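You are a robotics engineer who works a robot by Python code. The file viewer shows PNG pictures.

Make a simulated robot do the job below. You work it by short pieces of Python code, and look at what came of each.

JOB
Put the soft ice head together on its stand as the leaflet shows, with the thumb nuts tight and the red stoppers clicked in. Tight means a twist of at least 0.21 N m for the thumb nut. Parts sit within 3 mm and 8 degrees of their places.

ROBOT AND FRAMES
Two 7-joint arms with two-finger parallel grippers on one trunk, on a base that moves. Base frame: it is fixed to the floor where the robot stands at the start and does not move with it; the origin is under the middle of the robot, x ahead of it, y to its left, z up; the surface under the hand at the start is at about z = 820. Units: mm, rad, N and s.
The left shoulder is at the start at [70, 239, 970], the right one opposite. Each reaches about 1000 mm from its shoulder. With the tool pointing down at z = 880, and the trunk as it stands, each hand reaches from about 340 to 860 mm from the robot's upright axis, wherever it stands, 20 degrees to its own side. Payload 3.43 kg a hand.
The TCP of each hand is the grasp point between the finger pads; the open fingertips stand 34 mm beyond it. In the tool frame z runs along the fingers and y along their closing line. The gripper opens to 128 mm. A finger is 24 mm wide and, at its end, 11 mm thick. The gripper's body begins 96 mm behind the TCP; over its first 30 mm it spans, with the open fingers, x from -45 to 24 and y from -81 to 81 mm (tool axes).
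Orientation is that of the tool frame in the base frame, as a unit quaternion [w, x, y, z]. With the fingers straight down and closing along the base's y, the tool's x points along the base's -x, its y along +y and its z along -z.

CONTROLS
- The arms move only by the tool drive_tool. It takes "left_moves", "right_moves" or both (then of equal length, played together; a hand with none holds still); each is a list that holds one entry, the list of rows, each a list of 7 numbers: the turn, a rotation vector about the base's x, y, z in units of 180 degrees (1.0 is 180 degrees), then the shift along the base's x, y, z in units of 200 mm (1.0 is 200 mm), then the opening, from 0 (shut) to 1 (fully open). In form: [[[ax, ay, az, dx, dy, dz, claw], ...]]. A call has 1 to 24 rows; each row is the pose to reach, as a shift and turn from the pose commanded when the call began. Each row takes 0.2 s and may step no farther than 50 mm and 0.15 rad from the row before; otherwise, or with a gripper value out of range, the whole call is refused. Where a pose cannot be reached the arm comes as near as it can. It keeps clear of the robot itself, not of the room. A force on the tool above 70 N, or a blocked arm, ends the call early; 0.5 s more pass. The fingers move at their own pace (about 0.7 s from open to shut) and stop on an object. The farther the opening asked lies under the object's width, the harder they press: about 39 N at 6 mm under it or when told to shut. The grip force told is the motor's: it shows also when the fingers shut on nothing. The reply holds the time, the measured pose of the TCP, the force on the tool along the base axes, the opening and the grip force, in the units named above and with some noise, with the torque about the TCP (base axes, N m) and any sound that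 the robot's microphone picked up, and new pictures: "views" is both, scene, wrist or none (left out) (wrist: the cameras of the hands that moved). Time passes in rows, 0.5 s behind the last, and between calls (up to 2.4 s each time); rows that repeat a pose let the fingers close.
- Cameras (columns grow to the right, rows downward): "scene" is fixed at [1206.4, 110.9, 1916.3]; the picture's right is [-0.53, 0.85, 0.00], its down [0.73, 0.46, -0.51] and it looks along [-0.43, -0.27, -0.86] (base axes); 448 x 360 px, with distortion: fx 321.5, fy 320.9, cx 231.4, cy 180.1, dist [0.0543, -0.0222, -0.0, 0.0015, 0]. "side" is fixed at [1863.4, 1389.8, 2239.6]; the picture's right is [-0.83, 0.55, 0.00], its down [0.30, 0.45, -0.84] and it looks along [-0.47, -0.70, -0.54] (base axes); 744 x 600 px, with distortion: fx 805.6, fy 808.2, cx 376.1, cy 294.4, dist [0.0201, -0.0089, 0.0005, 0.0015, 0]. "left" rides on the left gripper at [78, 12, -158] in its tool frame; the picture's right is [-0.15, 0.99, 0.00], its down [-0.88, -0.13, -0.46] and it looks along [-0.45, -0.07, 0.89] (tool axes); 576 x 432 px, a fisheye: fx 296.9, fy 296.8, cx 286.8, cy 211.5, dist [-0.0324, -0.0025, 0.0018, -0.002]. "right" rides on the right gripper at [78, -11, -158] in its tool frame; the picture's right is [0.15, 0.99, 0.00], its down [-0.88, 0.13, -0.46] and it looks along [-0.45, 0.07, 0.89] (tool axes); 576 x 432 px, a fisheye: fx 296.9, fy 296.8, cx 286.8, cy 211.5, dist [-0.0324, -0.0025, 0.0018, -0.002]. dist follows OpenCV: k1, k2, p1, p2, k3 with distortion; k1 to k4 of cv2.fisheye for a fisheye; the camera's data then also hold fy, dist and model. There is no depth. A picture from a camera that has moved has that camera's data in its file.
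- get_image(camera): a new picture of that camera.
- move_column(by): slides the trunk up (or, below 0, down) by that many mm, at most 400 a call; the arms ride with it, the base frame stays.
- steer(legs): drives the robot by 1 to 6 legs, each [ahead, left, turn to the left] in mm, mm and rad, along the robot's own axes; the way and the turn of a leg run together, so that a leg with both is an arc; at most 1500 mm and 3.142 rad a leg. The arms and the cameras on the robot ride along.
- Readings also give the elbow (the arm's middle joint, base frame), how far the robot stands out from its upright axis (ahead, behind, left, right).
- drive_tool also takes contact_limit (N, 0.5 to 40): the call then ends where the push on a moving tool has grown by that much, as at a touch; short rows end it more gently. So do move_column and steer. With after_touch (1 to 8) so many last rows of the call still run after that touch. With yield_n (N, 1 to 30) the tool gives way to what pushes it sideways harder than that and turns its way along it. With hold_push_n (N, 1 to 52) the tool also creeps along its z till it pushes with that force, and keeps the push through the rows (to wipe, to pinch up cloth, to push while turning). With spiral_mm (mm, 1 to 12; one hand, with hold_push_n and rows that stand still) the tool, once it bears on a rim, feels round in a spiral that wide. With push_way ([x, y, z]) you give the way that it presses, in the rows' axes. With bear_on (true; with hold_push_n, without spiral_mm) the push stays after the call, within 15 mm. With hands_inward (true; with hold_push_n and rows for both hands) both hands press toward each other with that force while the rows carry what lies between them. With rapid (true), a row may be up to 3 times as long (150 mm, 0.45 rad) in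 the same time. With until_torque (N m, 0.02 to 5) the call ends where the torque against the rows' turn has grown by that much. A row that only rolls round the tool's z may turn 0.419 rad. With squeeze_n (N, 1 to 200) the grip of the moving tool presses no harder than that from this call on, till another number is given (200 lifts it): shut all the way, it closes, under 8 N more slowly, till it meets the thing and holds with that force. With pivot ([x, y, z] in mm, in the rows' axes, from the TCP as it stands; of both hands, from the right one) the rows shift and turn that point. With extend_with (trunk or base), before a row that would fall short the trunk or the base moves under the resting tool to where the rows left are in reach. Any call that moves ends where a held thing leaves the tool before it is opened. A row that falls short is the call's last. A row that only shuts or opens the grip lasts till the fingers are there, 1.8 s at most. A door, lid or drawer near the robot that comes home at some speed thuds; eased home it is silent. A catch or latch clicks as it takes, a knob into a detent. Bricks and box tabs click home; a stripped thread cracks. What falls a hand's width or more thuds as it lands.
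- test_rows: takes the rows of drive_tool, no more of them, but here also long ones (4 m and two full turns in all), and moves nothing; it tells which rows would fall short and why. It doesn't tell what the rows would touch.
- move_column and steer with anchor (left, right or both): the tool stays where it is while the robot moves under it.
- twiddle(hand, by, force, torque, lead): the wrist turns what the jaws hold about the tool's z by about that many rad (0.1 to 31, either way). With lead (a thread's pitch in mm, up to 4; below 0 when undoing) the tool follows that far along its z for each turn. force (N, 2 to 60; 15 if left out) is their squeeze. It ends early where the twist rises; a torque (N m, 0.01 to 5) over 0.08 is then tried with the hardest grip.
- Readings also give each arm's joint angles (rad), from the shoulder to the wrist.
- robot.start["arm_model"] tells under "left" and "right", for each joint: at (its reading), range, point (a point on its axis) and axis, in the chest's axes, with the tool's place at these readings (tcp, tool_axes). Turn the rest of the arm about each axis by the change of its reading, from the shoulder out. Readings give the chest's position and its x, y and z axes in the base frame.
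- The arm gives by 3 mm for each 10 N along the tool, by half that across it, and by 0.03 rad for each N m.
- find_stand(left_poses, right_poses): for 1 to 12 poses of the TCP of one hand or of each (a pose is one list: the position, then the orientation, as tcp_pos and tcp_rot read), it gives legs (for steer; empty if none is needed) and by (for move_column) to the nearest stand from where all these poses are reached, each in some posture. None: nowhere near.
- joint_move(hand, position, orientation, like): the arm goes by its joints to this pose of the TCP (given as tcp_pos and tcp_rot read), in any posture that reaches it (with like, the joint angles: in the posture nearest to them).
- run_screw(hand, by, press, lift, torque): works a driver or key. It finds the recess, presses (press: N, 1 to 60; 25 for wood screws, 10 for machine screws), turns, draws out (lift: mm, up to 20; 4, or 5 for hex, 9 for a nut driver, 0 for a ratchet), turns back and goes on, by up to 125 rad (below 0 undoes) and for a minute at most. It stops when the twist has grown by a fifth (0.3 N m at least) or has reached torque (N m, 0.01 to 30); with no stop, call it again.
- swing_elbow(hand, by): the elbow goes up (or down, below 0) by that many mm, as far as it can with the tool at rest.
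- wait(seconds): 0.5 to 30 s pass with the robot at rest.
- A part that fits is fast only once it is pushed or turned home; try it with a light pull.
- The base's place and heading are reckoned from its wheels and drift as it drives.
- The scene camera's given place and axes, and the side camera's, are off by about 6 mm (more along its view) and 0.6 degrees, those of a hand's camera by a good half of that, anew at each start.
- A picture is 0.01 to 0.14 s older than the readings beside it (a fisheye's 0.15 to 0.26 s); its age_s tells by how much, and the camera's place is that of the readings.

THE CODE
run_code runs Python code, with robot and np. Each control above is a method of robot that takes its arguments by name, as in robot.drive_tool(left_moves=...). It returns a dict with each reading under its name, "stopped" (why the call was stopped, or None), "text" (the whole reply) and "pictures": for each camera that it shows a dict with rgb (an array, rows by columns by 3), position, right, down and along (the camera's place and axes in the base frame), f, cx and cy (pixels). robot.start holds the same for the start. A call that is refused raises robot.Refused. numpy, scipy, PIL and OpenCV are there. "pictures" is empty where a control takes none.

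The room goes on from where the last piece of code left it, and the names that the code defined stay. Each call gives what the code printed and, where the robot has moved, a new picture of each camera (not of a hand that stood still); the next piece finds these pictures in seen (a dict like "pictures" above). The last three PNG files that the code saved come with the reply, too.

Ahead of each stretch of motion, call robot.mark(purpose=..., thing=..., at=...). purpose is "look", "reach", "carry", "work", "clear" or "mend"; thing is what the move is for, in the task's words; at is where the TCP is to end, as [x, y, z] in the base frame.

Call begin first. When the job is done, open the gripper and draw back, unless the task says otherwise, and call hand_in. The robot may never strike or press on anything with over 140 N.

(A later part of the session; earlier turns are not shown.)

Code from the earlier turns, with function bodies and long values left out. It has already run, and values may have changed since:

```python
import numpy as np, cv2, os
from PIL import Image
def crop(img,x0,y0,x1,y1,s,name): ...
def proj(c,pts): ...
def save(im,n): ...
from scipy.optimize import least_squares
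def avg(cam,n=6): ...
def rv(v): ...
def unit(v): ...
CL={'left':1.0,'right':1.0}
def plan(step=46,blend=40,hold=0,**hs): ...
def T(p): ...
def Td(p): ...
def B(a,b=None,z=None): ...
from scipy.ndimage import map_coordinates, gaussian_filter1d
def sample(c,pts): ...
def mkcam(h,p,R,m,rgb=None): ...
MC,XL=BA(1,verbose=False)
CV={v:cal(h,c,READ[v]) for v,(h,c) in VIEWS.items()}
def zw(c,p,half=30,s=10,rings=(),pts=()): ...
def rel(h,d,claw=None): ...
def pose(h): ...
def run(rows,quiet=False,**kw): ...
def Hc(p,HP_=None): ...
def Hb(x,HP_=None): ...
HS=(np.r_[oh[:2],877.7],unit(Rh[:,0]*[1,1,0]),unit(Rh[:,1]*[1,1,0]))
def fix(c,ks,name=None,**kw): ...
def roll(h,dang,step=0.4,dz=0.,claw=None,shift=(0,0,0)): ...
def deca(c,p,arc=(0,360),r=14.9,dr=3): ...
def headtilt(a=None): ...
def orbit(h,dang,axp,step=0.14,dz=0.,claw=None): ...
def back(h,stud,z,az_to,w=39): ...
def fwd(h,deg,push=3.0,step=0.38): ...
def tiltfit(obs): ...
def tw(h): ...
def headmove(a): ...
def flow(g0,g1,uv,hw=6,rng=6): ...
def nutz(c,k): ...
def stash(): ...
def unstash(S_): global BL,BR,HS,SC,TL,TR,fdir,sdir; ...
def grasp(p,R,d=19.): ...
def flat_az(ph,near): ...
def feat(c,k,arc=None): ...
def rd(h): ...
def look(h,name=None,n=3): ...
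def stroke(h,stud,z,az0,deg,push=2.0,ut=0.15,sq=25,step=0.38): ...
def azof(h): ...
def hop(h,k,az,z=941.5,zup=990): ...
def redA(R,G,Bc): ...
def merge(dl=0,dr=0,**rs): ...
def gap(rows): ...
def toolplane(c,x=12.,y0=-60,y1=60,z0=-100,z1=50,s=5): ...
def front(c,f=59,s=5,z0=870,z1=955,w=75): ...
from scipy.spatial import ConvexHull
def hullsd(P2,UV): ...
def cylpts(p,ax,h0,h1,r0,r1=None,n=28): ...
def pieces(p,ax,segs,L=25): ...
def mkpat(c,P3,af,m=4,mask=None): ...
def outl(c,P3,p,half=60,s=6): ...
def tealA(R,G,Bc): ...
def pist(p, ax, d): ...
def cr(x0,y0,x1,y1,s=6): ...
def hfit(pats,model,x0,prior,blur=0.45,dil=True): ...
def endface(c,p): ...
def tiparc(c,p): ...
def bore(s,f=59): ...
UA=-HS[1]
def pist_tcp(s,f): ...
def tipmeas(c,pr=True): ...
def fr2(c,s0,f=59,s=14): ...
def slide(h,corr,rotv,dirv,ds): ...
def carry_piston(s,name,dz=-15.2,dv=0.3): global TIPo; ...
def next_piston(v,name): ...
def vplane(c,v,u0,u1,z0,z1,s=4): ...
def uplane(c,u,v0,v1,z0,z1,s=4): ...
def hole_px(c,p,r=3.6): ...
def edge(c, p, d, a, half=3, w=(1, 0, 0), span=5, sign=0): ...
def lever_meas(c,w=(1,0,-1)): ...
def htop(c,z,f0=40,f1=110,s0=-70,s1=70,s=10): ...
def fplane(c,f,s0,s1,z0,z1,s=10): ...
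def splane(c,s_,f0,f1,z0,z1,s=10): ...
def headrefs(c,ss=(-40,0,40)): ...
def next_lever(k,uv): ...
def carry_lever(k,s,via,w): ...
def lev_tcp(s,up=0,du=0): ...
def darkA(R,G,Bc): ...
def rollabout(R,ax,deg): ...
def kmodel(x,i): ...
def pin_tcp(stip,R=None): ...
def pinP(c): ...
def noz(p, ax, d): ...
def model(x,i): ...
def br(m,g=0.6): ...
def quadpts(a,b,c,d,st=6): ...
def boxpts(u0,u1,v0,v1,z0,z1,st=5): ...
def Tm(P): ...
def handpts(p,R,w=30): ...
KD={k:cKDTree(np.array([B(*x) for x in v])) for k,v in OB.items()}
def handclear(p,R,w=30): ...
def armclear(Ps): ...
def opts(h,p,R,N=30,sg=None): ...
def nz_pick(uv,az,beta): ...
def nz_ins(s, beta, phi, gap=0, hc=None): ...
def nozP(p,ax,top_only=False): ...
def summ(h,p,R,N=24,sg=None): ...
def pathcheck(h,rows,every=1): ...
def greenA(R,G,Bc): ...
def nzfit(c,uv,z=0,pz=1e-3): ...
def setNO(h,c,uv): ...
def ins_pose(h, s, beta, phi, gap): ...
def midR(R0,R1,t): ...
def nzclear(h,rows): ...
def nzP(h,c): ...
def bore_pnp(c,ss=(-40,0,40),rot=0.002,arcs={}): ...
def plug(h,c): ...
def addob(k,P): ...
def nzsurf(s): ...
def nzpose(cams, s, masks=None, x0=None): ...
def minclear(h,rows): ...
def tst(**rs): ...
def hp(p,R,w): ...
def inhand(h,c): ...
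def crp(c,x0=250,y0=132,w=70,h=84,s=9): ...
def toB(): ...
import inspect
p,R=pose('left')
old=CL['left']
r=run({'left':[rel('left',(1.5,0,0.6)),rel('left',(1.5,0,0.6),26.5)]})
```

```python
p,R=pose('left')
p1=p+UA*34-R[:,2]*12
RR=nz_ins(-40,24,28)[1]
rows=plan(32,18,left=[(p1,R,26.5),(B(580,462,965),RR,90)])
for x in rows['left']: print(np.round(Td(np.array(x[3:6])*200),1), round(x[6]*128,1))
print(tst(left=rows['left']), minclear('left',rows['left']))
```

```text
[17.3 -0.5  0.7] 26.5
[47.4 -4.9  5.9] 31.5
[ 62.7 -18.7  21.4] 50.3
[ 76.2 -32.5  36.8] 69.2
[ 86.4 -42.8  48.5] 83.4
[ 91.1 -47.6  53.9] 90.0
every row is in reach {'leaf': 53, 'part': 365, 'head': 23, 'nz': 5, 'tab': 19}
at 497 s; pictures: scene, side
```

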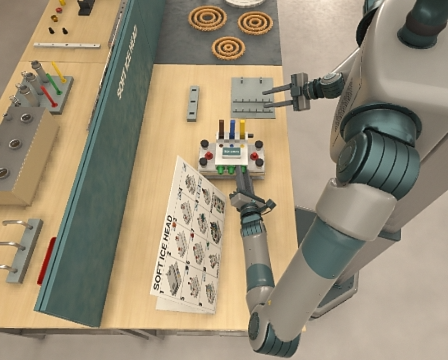

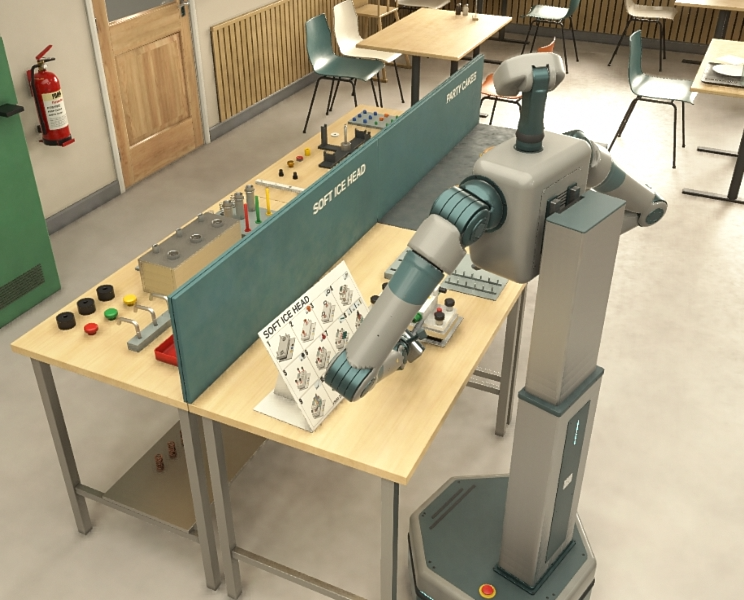

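```python
robot.mark(purpose='clear',thing='nozzle',at=[float(x) for x in B(580,462,965)])
rows['left'][1][6]=27/128
r=run(rows)
cf=look('left','fin1',5)
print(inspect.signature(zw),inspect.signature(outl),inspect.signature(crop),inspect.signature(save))
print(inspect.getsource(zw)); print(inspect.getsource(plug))
```

```text
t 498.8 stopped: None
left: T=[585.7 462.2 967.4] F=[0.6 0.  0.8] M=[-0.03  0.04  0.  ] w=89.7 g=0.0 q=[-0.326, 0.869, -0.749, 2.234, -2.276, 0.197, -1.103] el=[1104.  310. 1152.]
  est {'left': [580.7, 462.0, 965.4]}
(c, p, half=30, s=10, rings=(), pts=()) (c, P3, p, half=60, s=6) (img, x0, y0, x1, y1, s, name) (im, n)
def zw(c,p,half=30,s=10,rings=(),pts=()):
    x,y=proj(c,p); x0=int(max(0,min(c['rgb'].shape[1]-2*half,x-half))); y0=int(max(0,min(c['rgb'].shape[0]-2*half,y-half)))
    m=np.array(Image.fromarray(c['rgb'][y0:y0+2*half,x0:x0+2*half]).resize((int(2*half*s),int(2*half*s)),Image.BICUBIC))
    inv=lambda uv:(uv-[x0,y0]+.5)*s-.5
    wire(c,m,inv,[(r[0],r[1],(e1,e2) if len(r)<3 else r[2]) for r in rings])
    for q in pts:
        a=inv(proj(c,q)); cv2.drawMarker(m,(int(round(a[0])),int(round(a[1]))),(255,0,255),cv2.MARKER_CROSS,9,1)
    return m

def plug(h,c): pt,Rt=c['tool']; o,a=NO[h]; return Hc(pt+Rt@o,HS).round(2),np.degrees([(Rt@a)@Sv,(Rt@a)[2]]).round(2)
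at 499 s; pictures: scene, left, side
```

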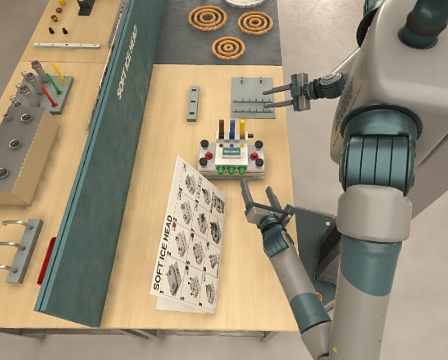

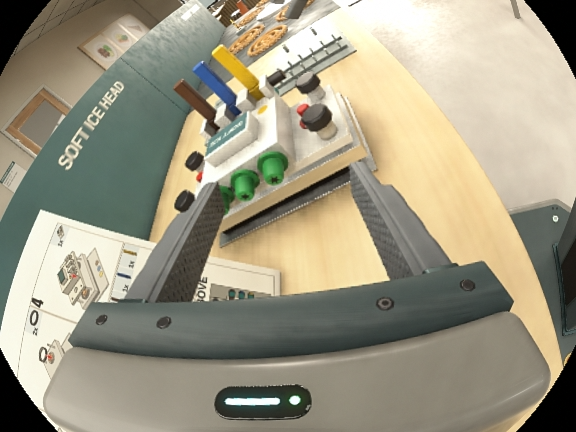

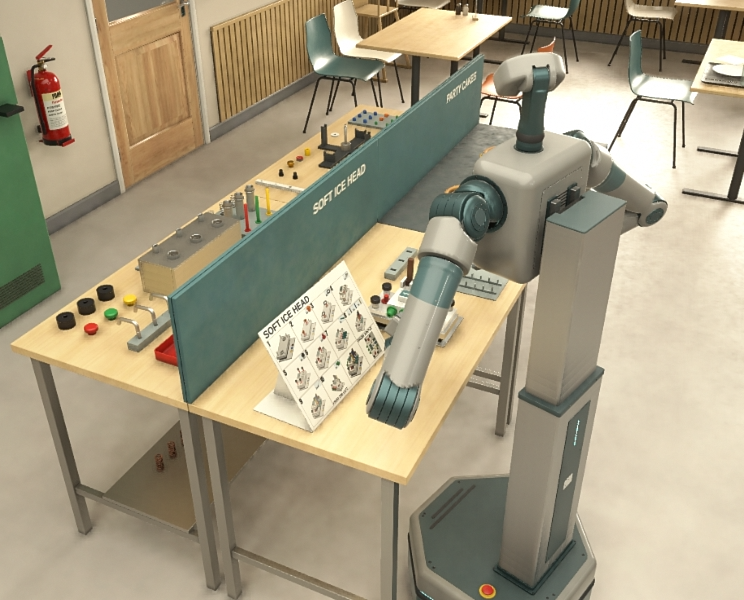

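```python
cf=look('left','fin1',10)
crop(cf['rgb'],165,35,385,235,5,'f1.png')
sc=avg('scene'); 
im=sc['rgb'] if isinstance(sc,dict) else sc
crop(im,185,105,280,190,11,'f2.png')
cr=look('right','fin2',8)
save(cv2.resize(cr['rgb'],None,fx=2,fy=2,interpolation=cv2.INTER_CUBIC),'f3.png')
for s in (-40,0):
    try:
        x,cost,m=nzpose([cf],s); print(s,np.round(x,1),cost)
    except Exception as e: print(s,e)
```

```text
-40 [ 3.2  0.4 -1.3 -1.7  3.   0.2] 0.09279489741386429
0 [ 3.5  0.6 -1.2 -2.8  2.5  0.2] 0.202640879549632
at 499 s; pictures: f1.png, f2.png, f3.png
```

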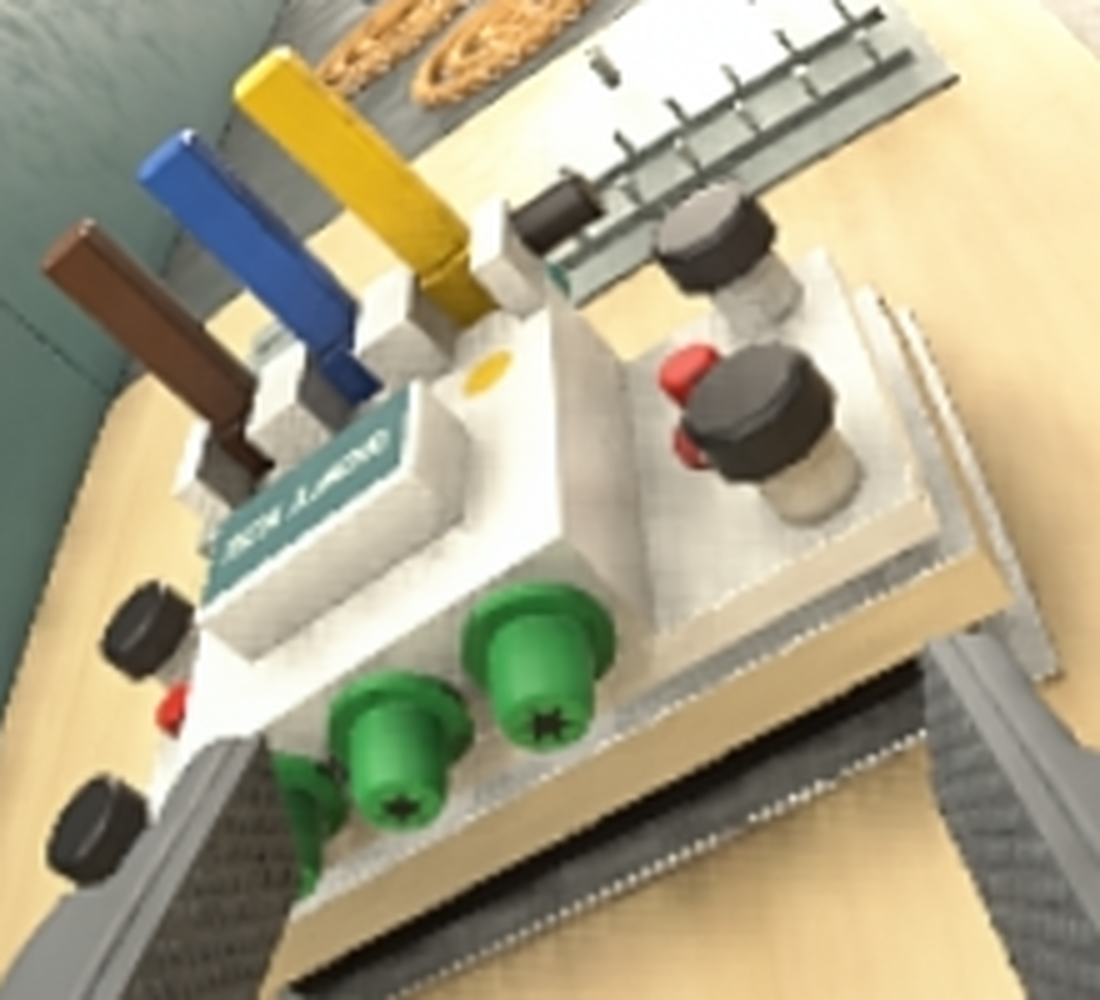

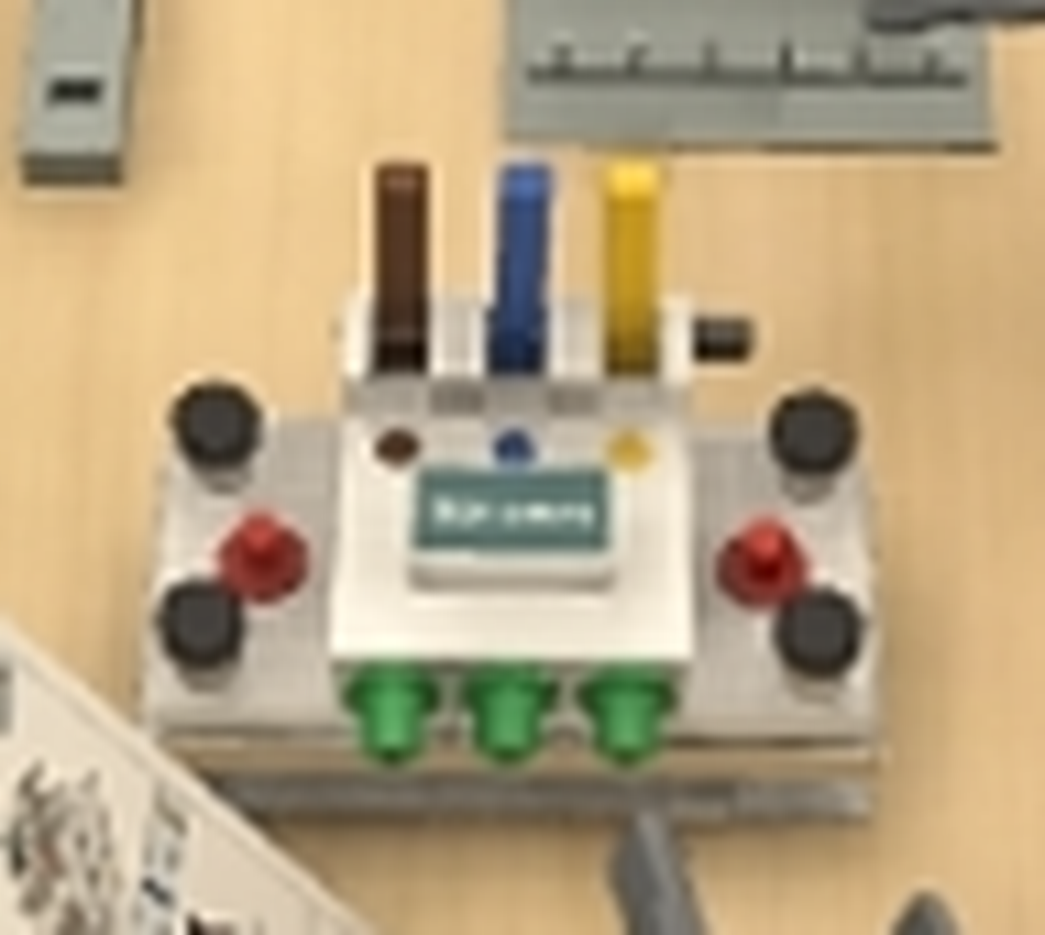

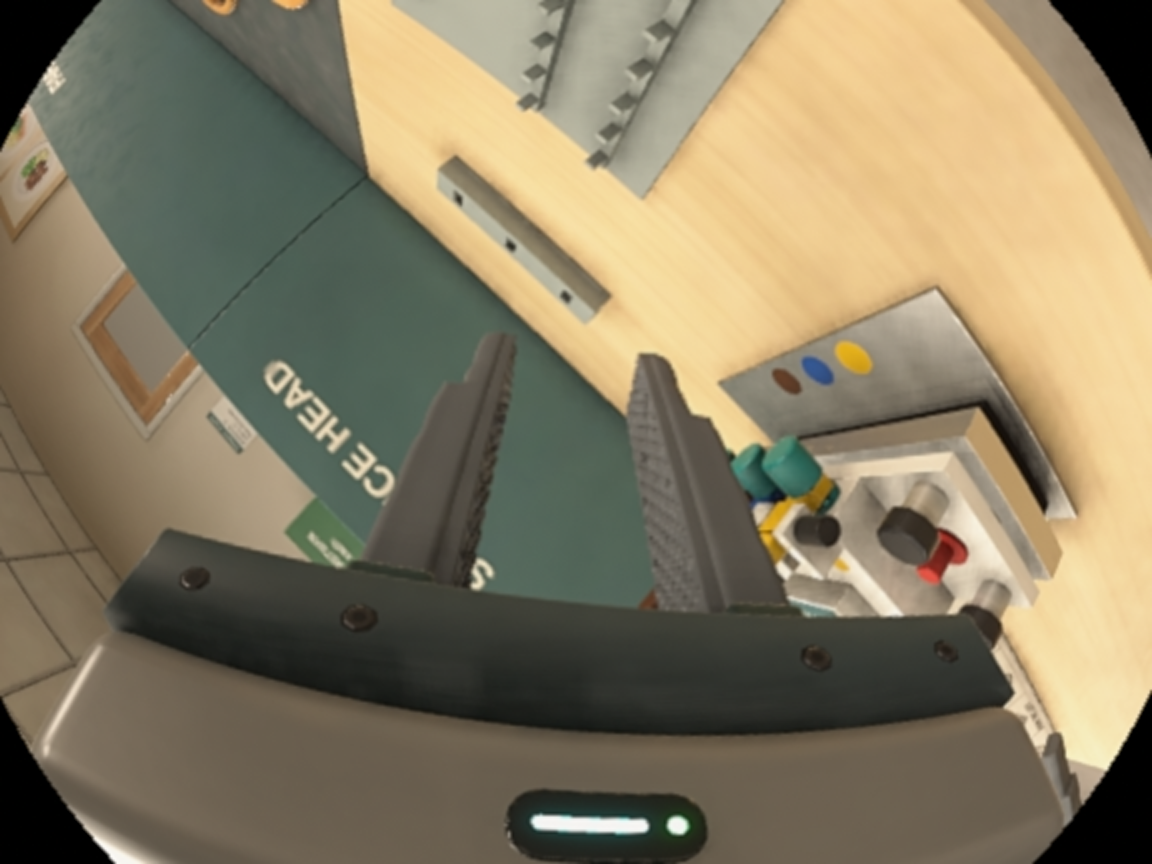

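```python
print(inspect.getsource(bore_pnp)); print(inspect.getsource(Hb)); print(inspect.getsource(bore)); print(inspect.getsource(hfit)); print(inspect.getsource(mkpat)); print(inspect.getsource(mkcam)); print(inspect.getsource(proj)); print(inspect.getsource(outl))
print(HS, list(CV.keys())[-25:])
P=KD['head'].data; Q=np.array([Hc(p,HS) for p in P[::7]]); 
sel=(Q[:,2]>915)&(Q[:,2]<925); print(Q[sel].min(0),Q[sel].max(0), Q.min(0),Q.max(0))
```

```text
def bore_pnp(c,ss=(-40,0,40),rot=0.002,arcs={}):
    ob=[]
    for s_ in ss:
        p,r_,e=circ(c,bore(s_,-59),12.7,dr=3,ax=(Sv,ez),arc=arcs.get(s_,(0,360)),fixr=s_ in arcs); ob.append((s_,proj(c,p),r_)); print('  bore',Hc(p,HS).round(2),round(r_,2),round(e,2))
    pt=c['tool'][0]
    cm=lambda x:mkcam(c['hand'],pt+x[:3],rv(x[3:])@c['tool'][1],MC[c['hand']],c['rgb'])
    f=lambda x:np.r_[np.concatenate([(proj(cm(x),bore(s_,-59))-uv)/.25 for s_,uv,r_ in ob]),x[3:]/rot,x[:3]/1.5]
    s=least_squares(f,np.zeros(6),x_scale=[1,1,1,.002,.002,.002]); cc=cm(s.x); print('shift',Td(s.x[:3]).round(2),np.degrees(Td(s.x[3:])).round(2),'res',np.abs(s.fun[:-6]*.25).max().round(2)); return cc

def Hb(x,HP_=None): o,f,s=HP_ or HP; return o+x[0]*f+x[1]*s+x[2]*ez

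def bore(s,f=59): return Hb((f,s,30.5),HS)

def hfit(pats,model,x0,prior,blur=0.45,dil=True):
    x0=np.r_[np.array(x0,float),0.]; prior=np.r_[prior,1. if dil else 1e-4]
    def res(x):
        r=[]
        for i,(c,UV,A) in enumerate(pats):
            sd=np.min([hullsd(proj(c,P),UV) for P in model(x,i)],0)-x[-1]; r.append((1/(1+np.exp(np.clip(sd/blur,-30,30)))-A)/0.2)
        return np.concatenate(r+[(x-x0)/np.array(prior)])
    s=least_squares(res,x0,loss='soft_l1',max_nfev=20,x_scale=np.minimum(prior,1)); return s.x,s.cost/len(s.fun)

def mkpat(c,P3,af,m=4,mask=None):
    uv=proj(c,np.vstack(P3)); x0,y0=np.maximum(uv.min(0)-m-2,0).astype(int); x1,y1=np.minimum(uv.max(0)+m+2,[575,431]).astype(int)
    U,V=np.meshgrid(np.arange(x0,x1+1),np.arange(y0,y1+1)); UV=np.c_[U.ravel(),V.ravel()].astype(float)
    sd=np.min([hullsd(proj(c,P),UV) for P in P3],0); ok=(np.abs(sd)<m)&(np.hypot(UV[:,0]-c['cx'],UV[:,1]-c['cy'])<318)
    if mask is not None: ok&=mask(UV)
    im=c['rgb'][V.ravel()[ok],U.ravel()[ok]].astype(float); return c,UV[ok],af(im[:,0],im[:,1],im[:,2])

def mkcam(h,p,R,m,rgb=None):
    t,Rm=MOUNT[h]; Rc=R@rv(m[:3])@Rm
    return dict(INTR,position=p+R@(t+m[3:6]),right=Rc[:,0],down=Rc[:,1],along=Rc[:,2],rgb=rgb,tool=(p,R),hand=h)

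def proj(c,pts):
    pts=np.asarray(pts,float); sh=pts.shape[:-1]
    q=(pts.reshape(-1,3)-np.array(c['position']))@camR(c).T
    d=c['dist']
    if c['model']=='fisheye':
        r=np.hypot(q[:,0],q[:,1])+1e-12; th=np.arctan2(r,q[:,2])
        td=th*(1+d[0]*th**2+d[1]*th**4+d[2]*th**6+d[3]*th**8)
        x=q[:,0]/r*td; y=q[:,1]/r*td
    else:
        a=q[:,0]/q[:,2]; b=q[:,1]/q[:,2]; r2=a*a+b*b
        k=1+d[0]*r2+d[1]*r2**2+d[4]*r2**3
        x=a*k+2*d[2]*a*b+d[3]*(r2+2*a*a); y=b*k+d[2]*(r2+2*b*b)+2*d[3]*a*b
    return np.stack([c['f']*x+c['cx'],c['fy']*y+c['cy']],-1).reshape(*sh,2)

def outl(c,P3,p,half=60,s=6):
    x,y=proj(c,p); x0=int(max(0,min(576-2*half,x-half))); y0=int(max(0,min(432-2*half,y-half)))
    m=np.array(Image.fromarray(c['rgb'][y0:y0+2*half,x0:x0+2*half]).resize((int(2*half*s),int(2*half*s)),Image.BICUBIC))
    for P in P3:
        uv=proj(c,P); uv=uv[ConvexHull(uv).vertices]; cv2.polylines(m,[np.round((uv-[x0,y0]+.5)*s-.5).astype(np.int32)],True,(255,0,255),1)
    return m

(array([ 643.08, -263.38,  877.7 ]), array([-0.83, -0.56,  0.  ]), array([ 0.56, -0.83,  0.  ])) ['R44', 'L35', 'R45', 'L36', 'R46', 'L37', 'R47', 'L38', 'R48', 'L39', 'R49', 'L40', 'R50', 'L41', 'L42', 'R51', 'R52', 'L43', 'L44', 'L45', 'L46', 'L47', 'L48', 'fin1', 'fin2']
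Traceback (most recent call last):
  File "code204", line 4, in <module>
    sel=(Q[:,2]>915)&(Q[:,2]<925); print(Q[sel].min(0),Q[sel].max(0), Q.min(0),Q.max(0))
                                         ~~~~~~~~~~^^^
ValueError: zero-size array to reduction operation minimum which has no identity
at 499 s; pictures: none, as the robot has not moved
```

```python
P=KD['head'].data; Q=np.array([Hc(p,HS) for p in P]); print(Q.min(0).round(1),Q.max(0).round(1))
import collections
print(sorted(collections.Counter(np.round(Q[:,2]).astype(int)).items(),key=lambda x:-x[1])[:8])
for k in ['L41','L42','L43','L44','L45','L46','L47','L48']:
    c=CV[k]; print(k,T(c['tool'][0]).round(0),Td(c['tool'][1][:,2]).round(2))
ims=[cv2.resize(CV[k]['rgb'],(432,324)) for k in ['L40','L41','L42','L43','L44','L45','L46','L47','L48']]
save(np.vstack([np.hstack(ims[i:i+3]) for i in (0,3,6)]),'m.png')
```

```text
[ -59.3 -120.1  -27.7] [100.6 120.5 143.3]
[(np.int64(11), 1446), (np.int64(-28), 1250), (np.int64(48), 1222), (np.int64(0), 650), (np.int64(69), 572), (np.int64(18), 230), (np.int64(42), 230), (np.int64(52), 197)]
L41 [ 444.  660. 1081.] [ 0.06  0.33 -0.94]
L42 [ 444.  660. 1081.] [ 0.06  0.33 -0.94]
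L43 [518. 543. 913.] [-0.87  0.42 -0.27]
L44 [489. 544. 913.] [-0.87  0.43 -0.27]
L45 [769. 879. 960.] [ 0.    0.07 -1.  ]
L46 [765. 877. 881.] [ 0.03  0.2  -0.98]
L47 [521. 508. 911.] [-0.98  0.13 -0.16]
L48 [491. 510. 911.] [-0.98  0.13 -0.15]
at 499 s; pictures: m.png
```

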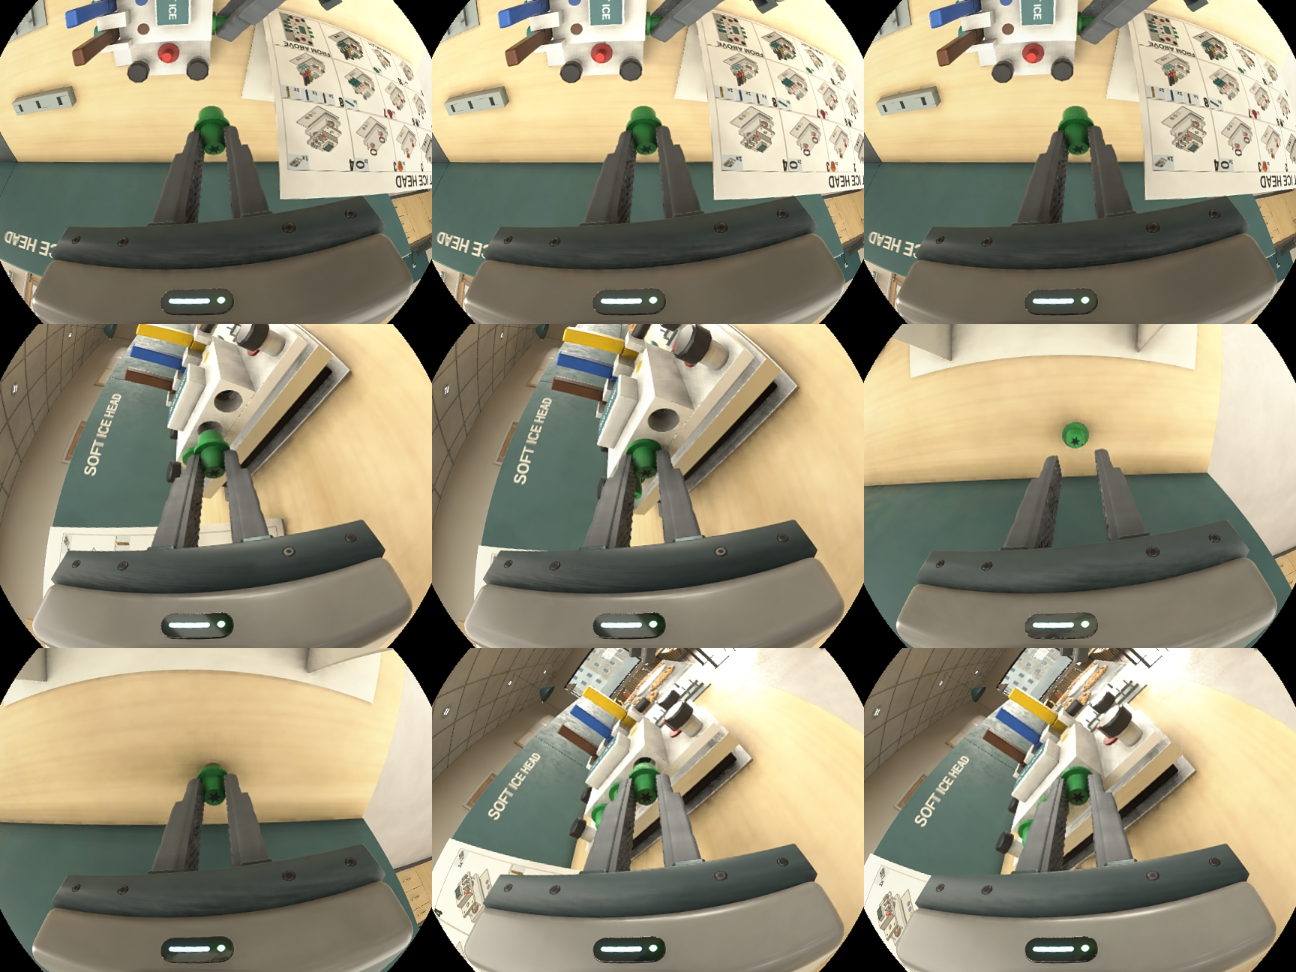

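```python
def ov(c,ctr,half=80,s=7,extra=()):
    x,y=proj(c,ctr); x0=int(max(0,min(576-2*half,x-half))); y0=int(max(0,min(432-2*half,y-half)))
    m=np.array(Image.fromarray(c['rgb'][y0:y0+2*half,x0:x0+2*half]).resize((2*half*s,2*half*s),Image.BICUBIC))
    def ln(P,col=(255,0,255)):
        uv=proj(c,P); cv2.polylines(m,[np.round((uv-[x0,y0]+.5)*s-.5).astype(np.int32)],False,col,1)
    def seg(a,b): ln(np.array([Hb(np.array(a)+(np.array(b)-np.array(a))*t,HS) for t in np.linspace(0,1,20)]))
    seg((-59,-62,48),(-59,62,48)); seg((-59,-62,48),(59,-62,48)); seg((-59,-62,48),(-59,-62,11)); seg((-59,-62,11),(-59,-120,11)); seg((-59,-120,11),(59,-120,11)); seg((-59,-120,0),(-59,120,0)); seg((-59,-120,0),(-59,-120,11))
    for P in extra:
        uv=proj(c,P); uv=uv[ConvexHull(uv).vertices]; cv2.polylines(m,[np.round((uv-[x0,y0]+.5)*s-.5).astype(np.int32)],True,(255,0,0),1)
    return m,(x0,y0)
m,o=ov(cf,Hb((-40,-60,30),HS)); save(m,'a.png'); print(o)
c43=bore_pnp(CV['L43'],ss=(-40,))
m,o=ov(c43,Hb((-40,-60,30),HS),110,5); save(m,'b.png'); print(o)
sel=(np.abs(Q[:,2]-48)<1); print(Q[sel].min(0),Q[sel].max(0))
```

```text
(205, 60)
  bore [-59.   -39.94  28.61] 13.03 0.08
shift [-0.54  0.27  1.61] [ 0.   -0.01  0.  ] res 0.03
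(204, 0)
[-58.96 -60.15  48.3 ] [78.68 60.58 48.3 ]
at 499 s; pictures: a.png, b.png
```

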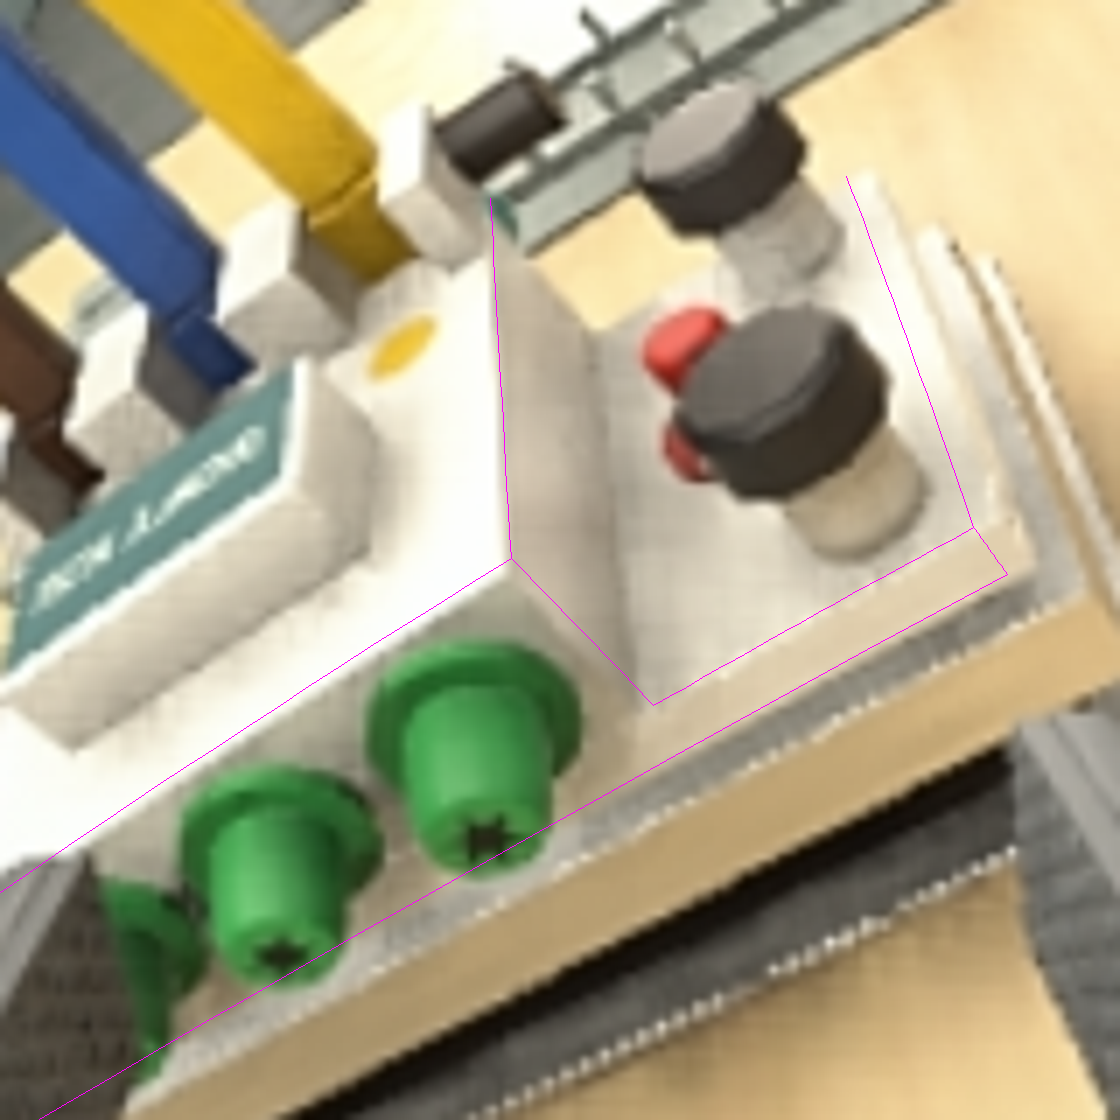

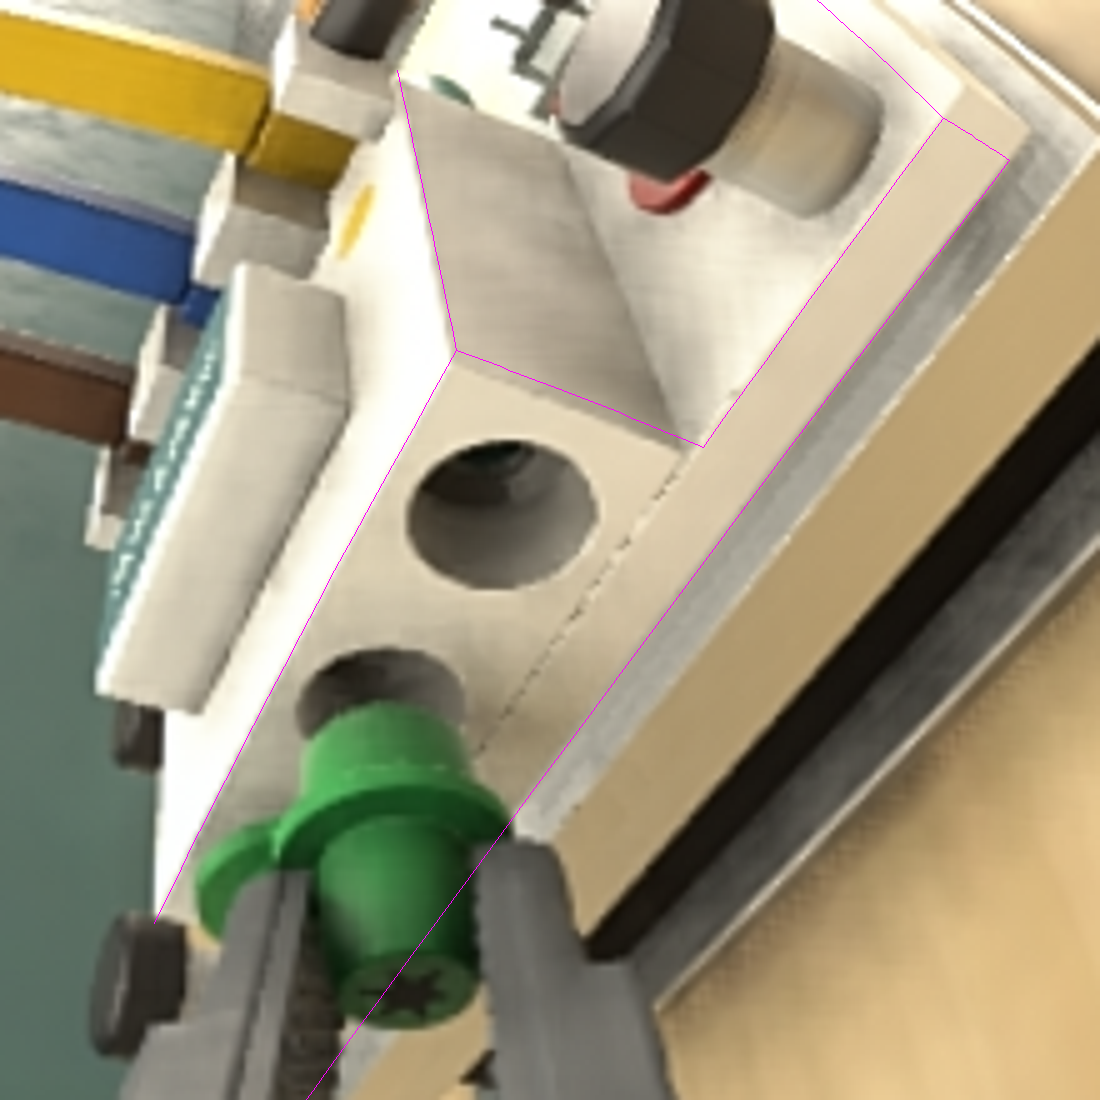

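```python
def onplane(c,uv,fix):
    k,v=fix; idx=[i for i in range(3) if i!=k]
    def mk(x):
        q=np.zeros(3); q[k]=v; q[idx]=x; return q
    s=least_squares(lambda x:proj(c,Hb(mk(x),HS))-uv,[-30,20] if k==0 else [20,-40]); return mk(s.x)
a43=lambda x,y:np.array([(x+.5)/5-.5+204,(y+.5)/5-.5])
af=lambda x,y:np.array([(x+.5)/7-.5+205,(y+.5)/7-.5+60])
pts=[(onplane(c43,a43(453,354),(0,-59)),af(508,571)),(onplane(c43,a43(1031,131),(0,-59)),af(1036,565)),(onplane(c43,a43(966,87),(0,-59)),af(1004,515)),(onplane(c43,a43(686,453),(0,-59)),af(638,712)),(onplane(c43,a43(357,222),(2,48)),af(402,347))]
for q,uv in pts: print(q.round(1),(proj(cf,Hb(q,HS))-uv).round(1))
pt,Rt=cf['tool']
cm=lambda x:mkcam('left',pt+x[:3],rv(x[3:])@Rt,MC['left'],cf['rgb'])
s=least_squares(lambda x:np.r_[np.concatenate([(proj(cm(x),Hb(q,HS))-uv)/.5 for q,uv in pts]),x[3:]/0.004,x[:3]/3],np.zeros(6),x_scale=[1,1,1,.002,.002,.002])
print(Td(s.x[:3]).round(1),np.degrees(s.x[3:]).round(2),(s.fun[:-6]*.5).round(1))
cc=cm(s.x); ms=[]
for s_ in (-40,0):
    x,cost,m=nzpose([cc],s_); print(s_,np.round(x,1),round(cost,3)); ms+=list(m)
m,o=ov(cc,Hb((-60,-20,30),HS),55,10,ms); save(m,'a.png')
```

```text
[-59.  -61.3  48.1] [-0.2 -1.6]
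[ -59.  -125.1    0.1] [-0.1 -1. ]
[ -59.  -125.2   11. ] [-0.1 -0.6]
[-59.  -60.1  12.6] [-0.  -1.1]
[ 26.7 -40.   48. ] [-0.5 -0.8]
[-0.4 -0.6  0.9] [-0.06 -0.04  0.01] [-0.  -0.5  0.   0.  -0.   0.4  0.2 -0.1 -0.3  0.1]
-40 [ 1.8  0.4 -0.9 -1.6  3.2  0.2] 0.071
0 [ 2.2  0.8 -0.8 -3.2  2.4  0.3] 0.189
at 499 s; pictures: a.png
```

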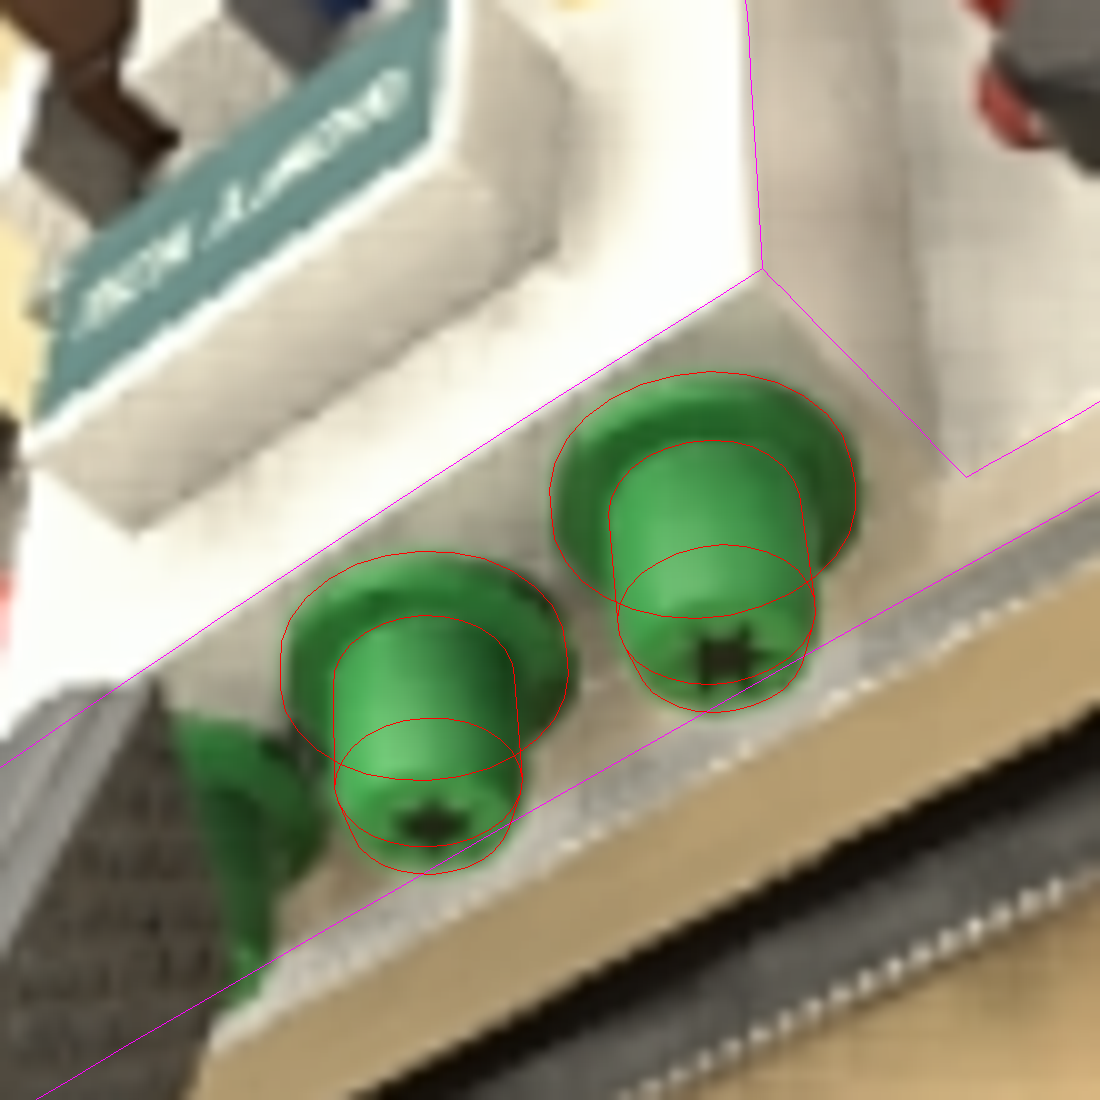

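```python
cf=look('left','fin1',24); pt,Rt=cf['tool']
def edge_off(c,a,b,dirv,rng=3.,w=(1,1,1),n=25):
    # offset along dirv (head frame) of the strongest edge near segment a-b
    ts=np.linspace(0,1,n); dd=np.arange(-rng,rng+.01,.05)
    P=np.array([[Hb(np.array(a)+(np.array(b)-np.array(a))*t+np.array(dirv)*d,HS) for d in dd] for t in ts])
    g=(sample(c,P)@np.array(w,float)).mean(0); dg=np.abs(gaussian_filter1d(g,4,order=1,mode='nearest')); wt=np.clip(dg-.6*dg.max(),0,None)
    return round(float((wt*dd).sum()/wt.sum()),2)
cm=lambda x:mkcam('left',pt+x[:3],rv(x[3:])@Rt,MC['left'],cf['rgb'])
E=[((-59,-56,48),(-59,-10,48),(0,0,1),(1,1,1)),((-59,-115,0),(-59,-65,0),(0,0,1),(1,0,-1)),((-59,-115,11),(-59,-70,11),(0,0,1),(1,0,-1)),((-50,-60,48),(30,-60,48),(0,1,0),(1,1,1)),((-59,-125,2),(-59,-125,9),(0,1,0),(1,0,-1))]
ref=[edge_off(c43,a,b,d,w=w) for a,b,d,w in E]; print('ref',ref)
c0=cm(np.zeros(6)); ob=[edge_off(c0,a,b,d,w=w) for a,b,d,w in E]; print('fin',ob)
def nres(c,e,r_,o_):
    a,b,d,w=e; a,b,d=map(lambda v:np.array(v,float),(a,b,d)); out=[]
    for t in (.2,.8):
        q=a+(b-a)*t; u0=proj(c0,Hb(q+d*o_,HS)); u1=proj(c,Hb(q+d*r_,HS)); tg=proj(c,Hb(q+d*r_+unit(b-a),HS))-u1; nn=np.array([-tg[1],tg[0]])/np.linalg.norm(tg); out.append((u1-u0)@nn)
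    return out
f=lambda x:np.r_[np.concatenate([nres(cm(x),e,r_,o_) for e,r_,o_ in zip(E,ref,ob)])/.3,(proj(cm(x),Hb(pts[4][0],HS))-pts[4][1])/.5,x[3:]/0.004,x[:3]/3]
s=least_squares(f,np.zeros(6),x_scale=[1,1,1,.002,.002,.002]); print(Td(s.x[:3]).round(1),np.degrees(s.x[3:]).round(2),(s.fun[:-8]*.3).round(2))
cc=cm(s.x)
for s_ in (-40,0):
    x,cost,m=nzpose([cc],s_,x0=np.array([1.1,0,-.7,0,4.])); print(s_,np.round(x,1),round(cost,3))
# the star in the tip
for s_,uv in ((-40,(724,657)),(0,(432,823))):
    u=np.array([(uv[0]+.5)/10-.5+o[0],(uv[1]+.5)/10-.5+o[1]])
    for z in (28,29,30.5): print(s_,z,onplane(cc,u,(2,z)).round(1))
```

```text
ref [-0.2, -0.03, 0.46, -0.88, -1.24]
fin [-1.98, -1.54, -1.19, -0.9, -1.35]
[-1.9  0.3  0.4] [-0.08 -0.15 -0.09] [ 0.2   0.11 -0.08 -0.16  0.08 -0.    0.23  0.12 -0.08 -0.1 ]
-40 [ 1.4  0.6 -0.9 -1.6  3.1  0.2] 0.065
0 [ 1.5  0.9 -0.8 -3.2  2.2  0.2] 0.172
-40 28 [-86.2 -40.4  28. ]
-40 29 [-87.5 -41.1  29. ]
-40 30.5 [-89.3 -42.2  30.5]
0 28 [-85.6  -0.2  28. ]
0 29 [-86.9  -1.1  29. ]
0 30.5 [-88.8  -2.6  30.5]
at 499 s; pictures: none, as the robot has not moved
```

Request:
hand_in()

```text
Handed in.
```

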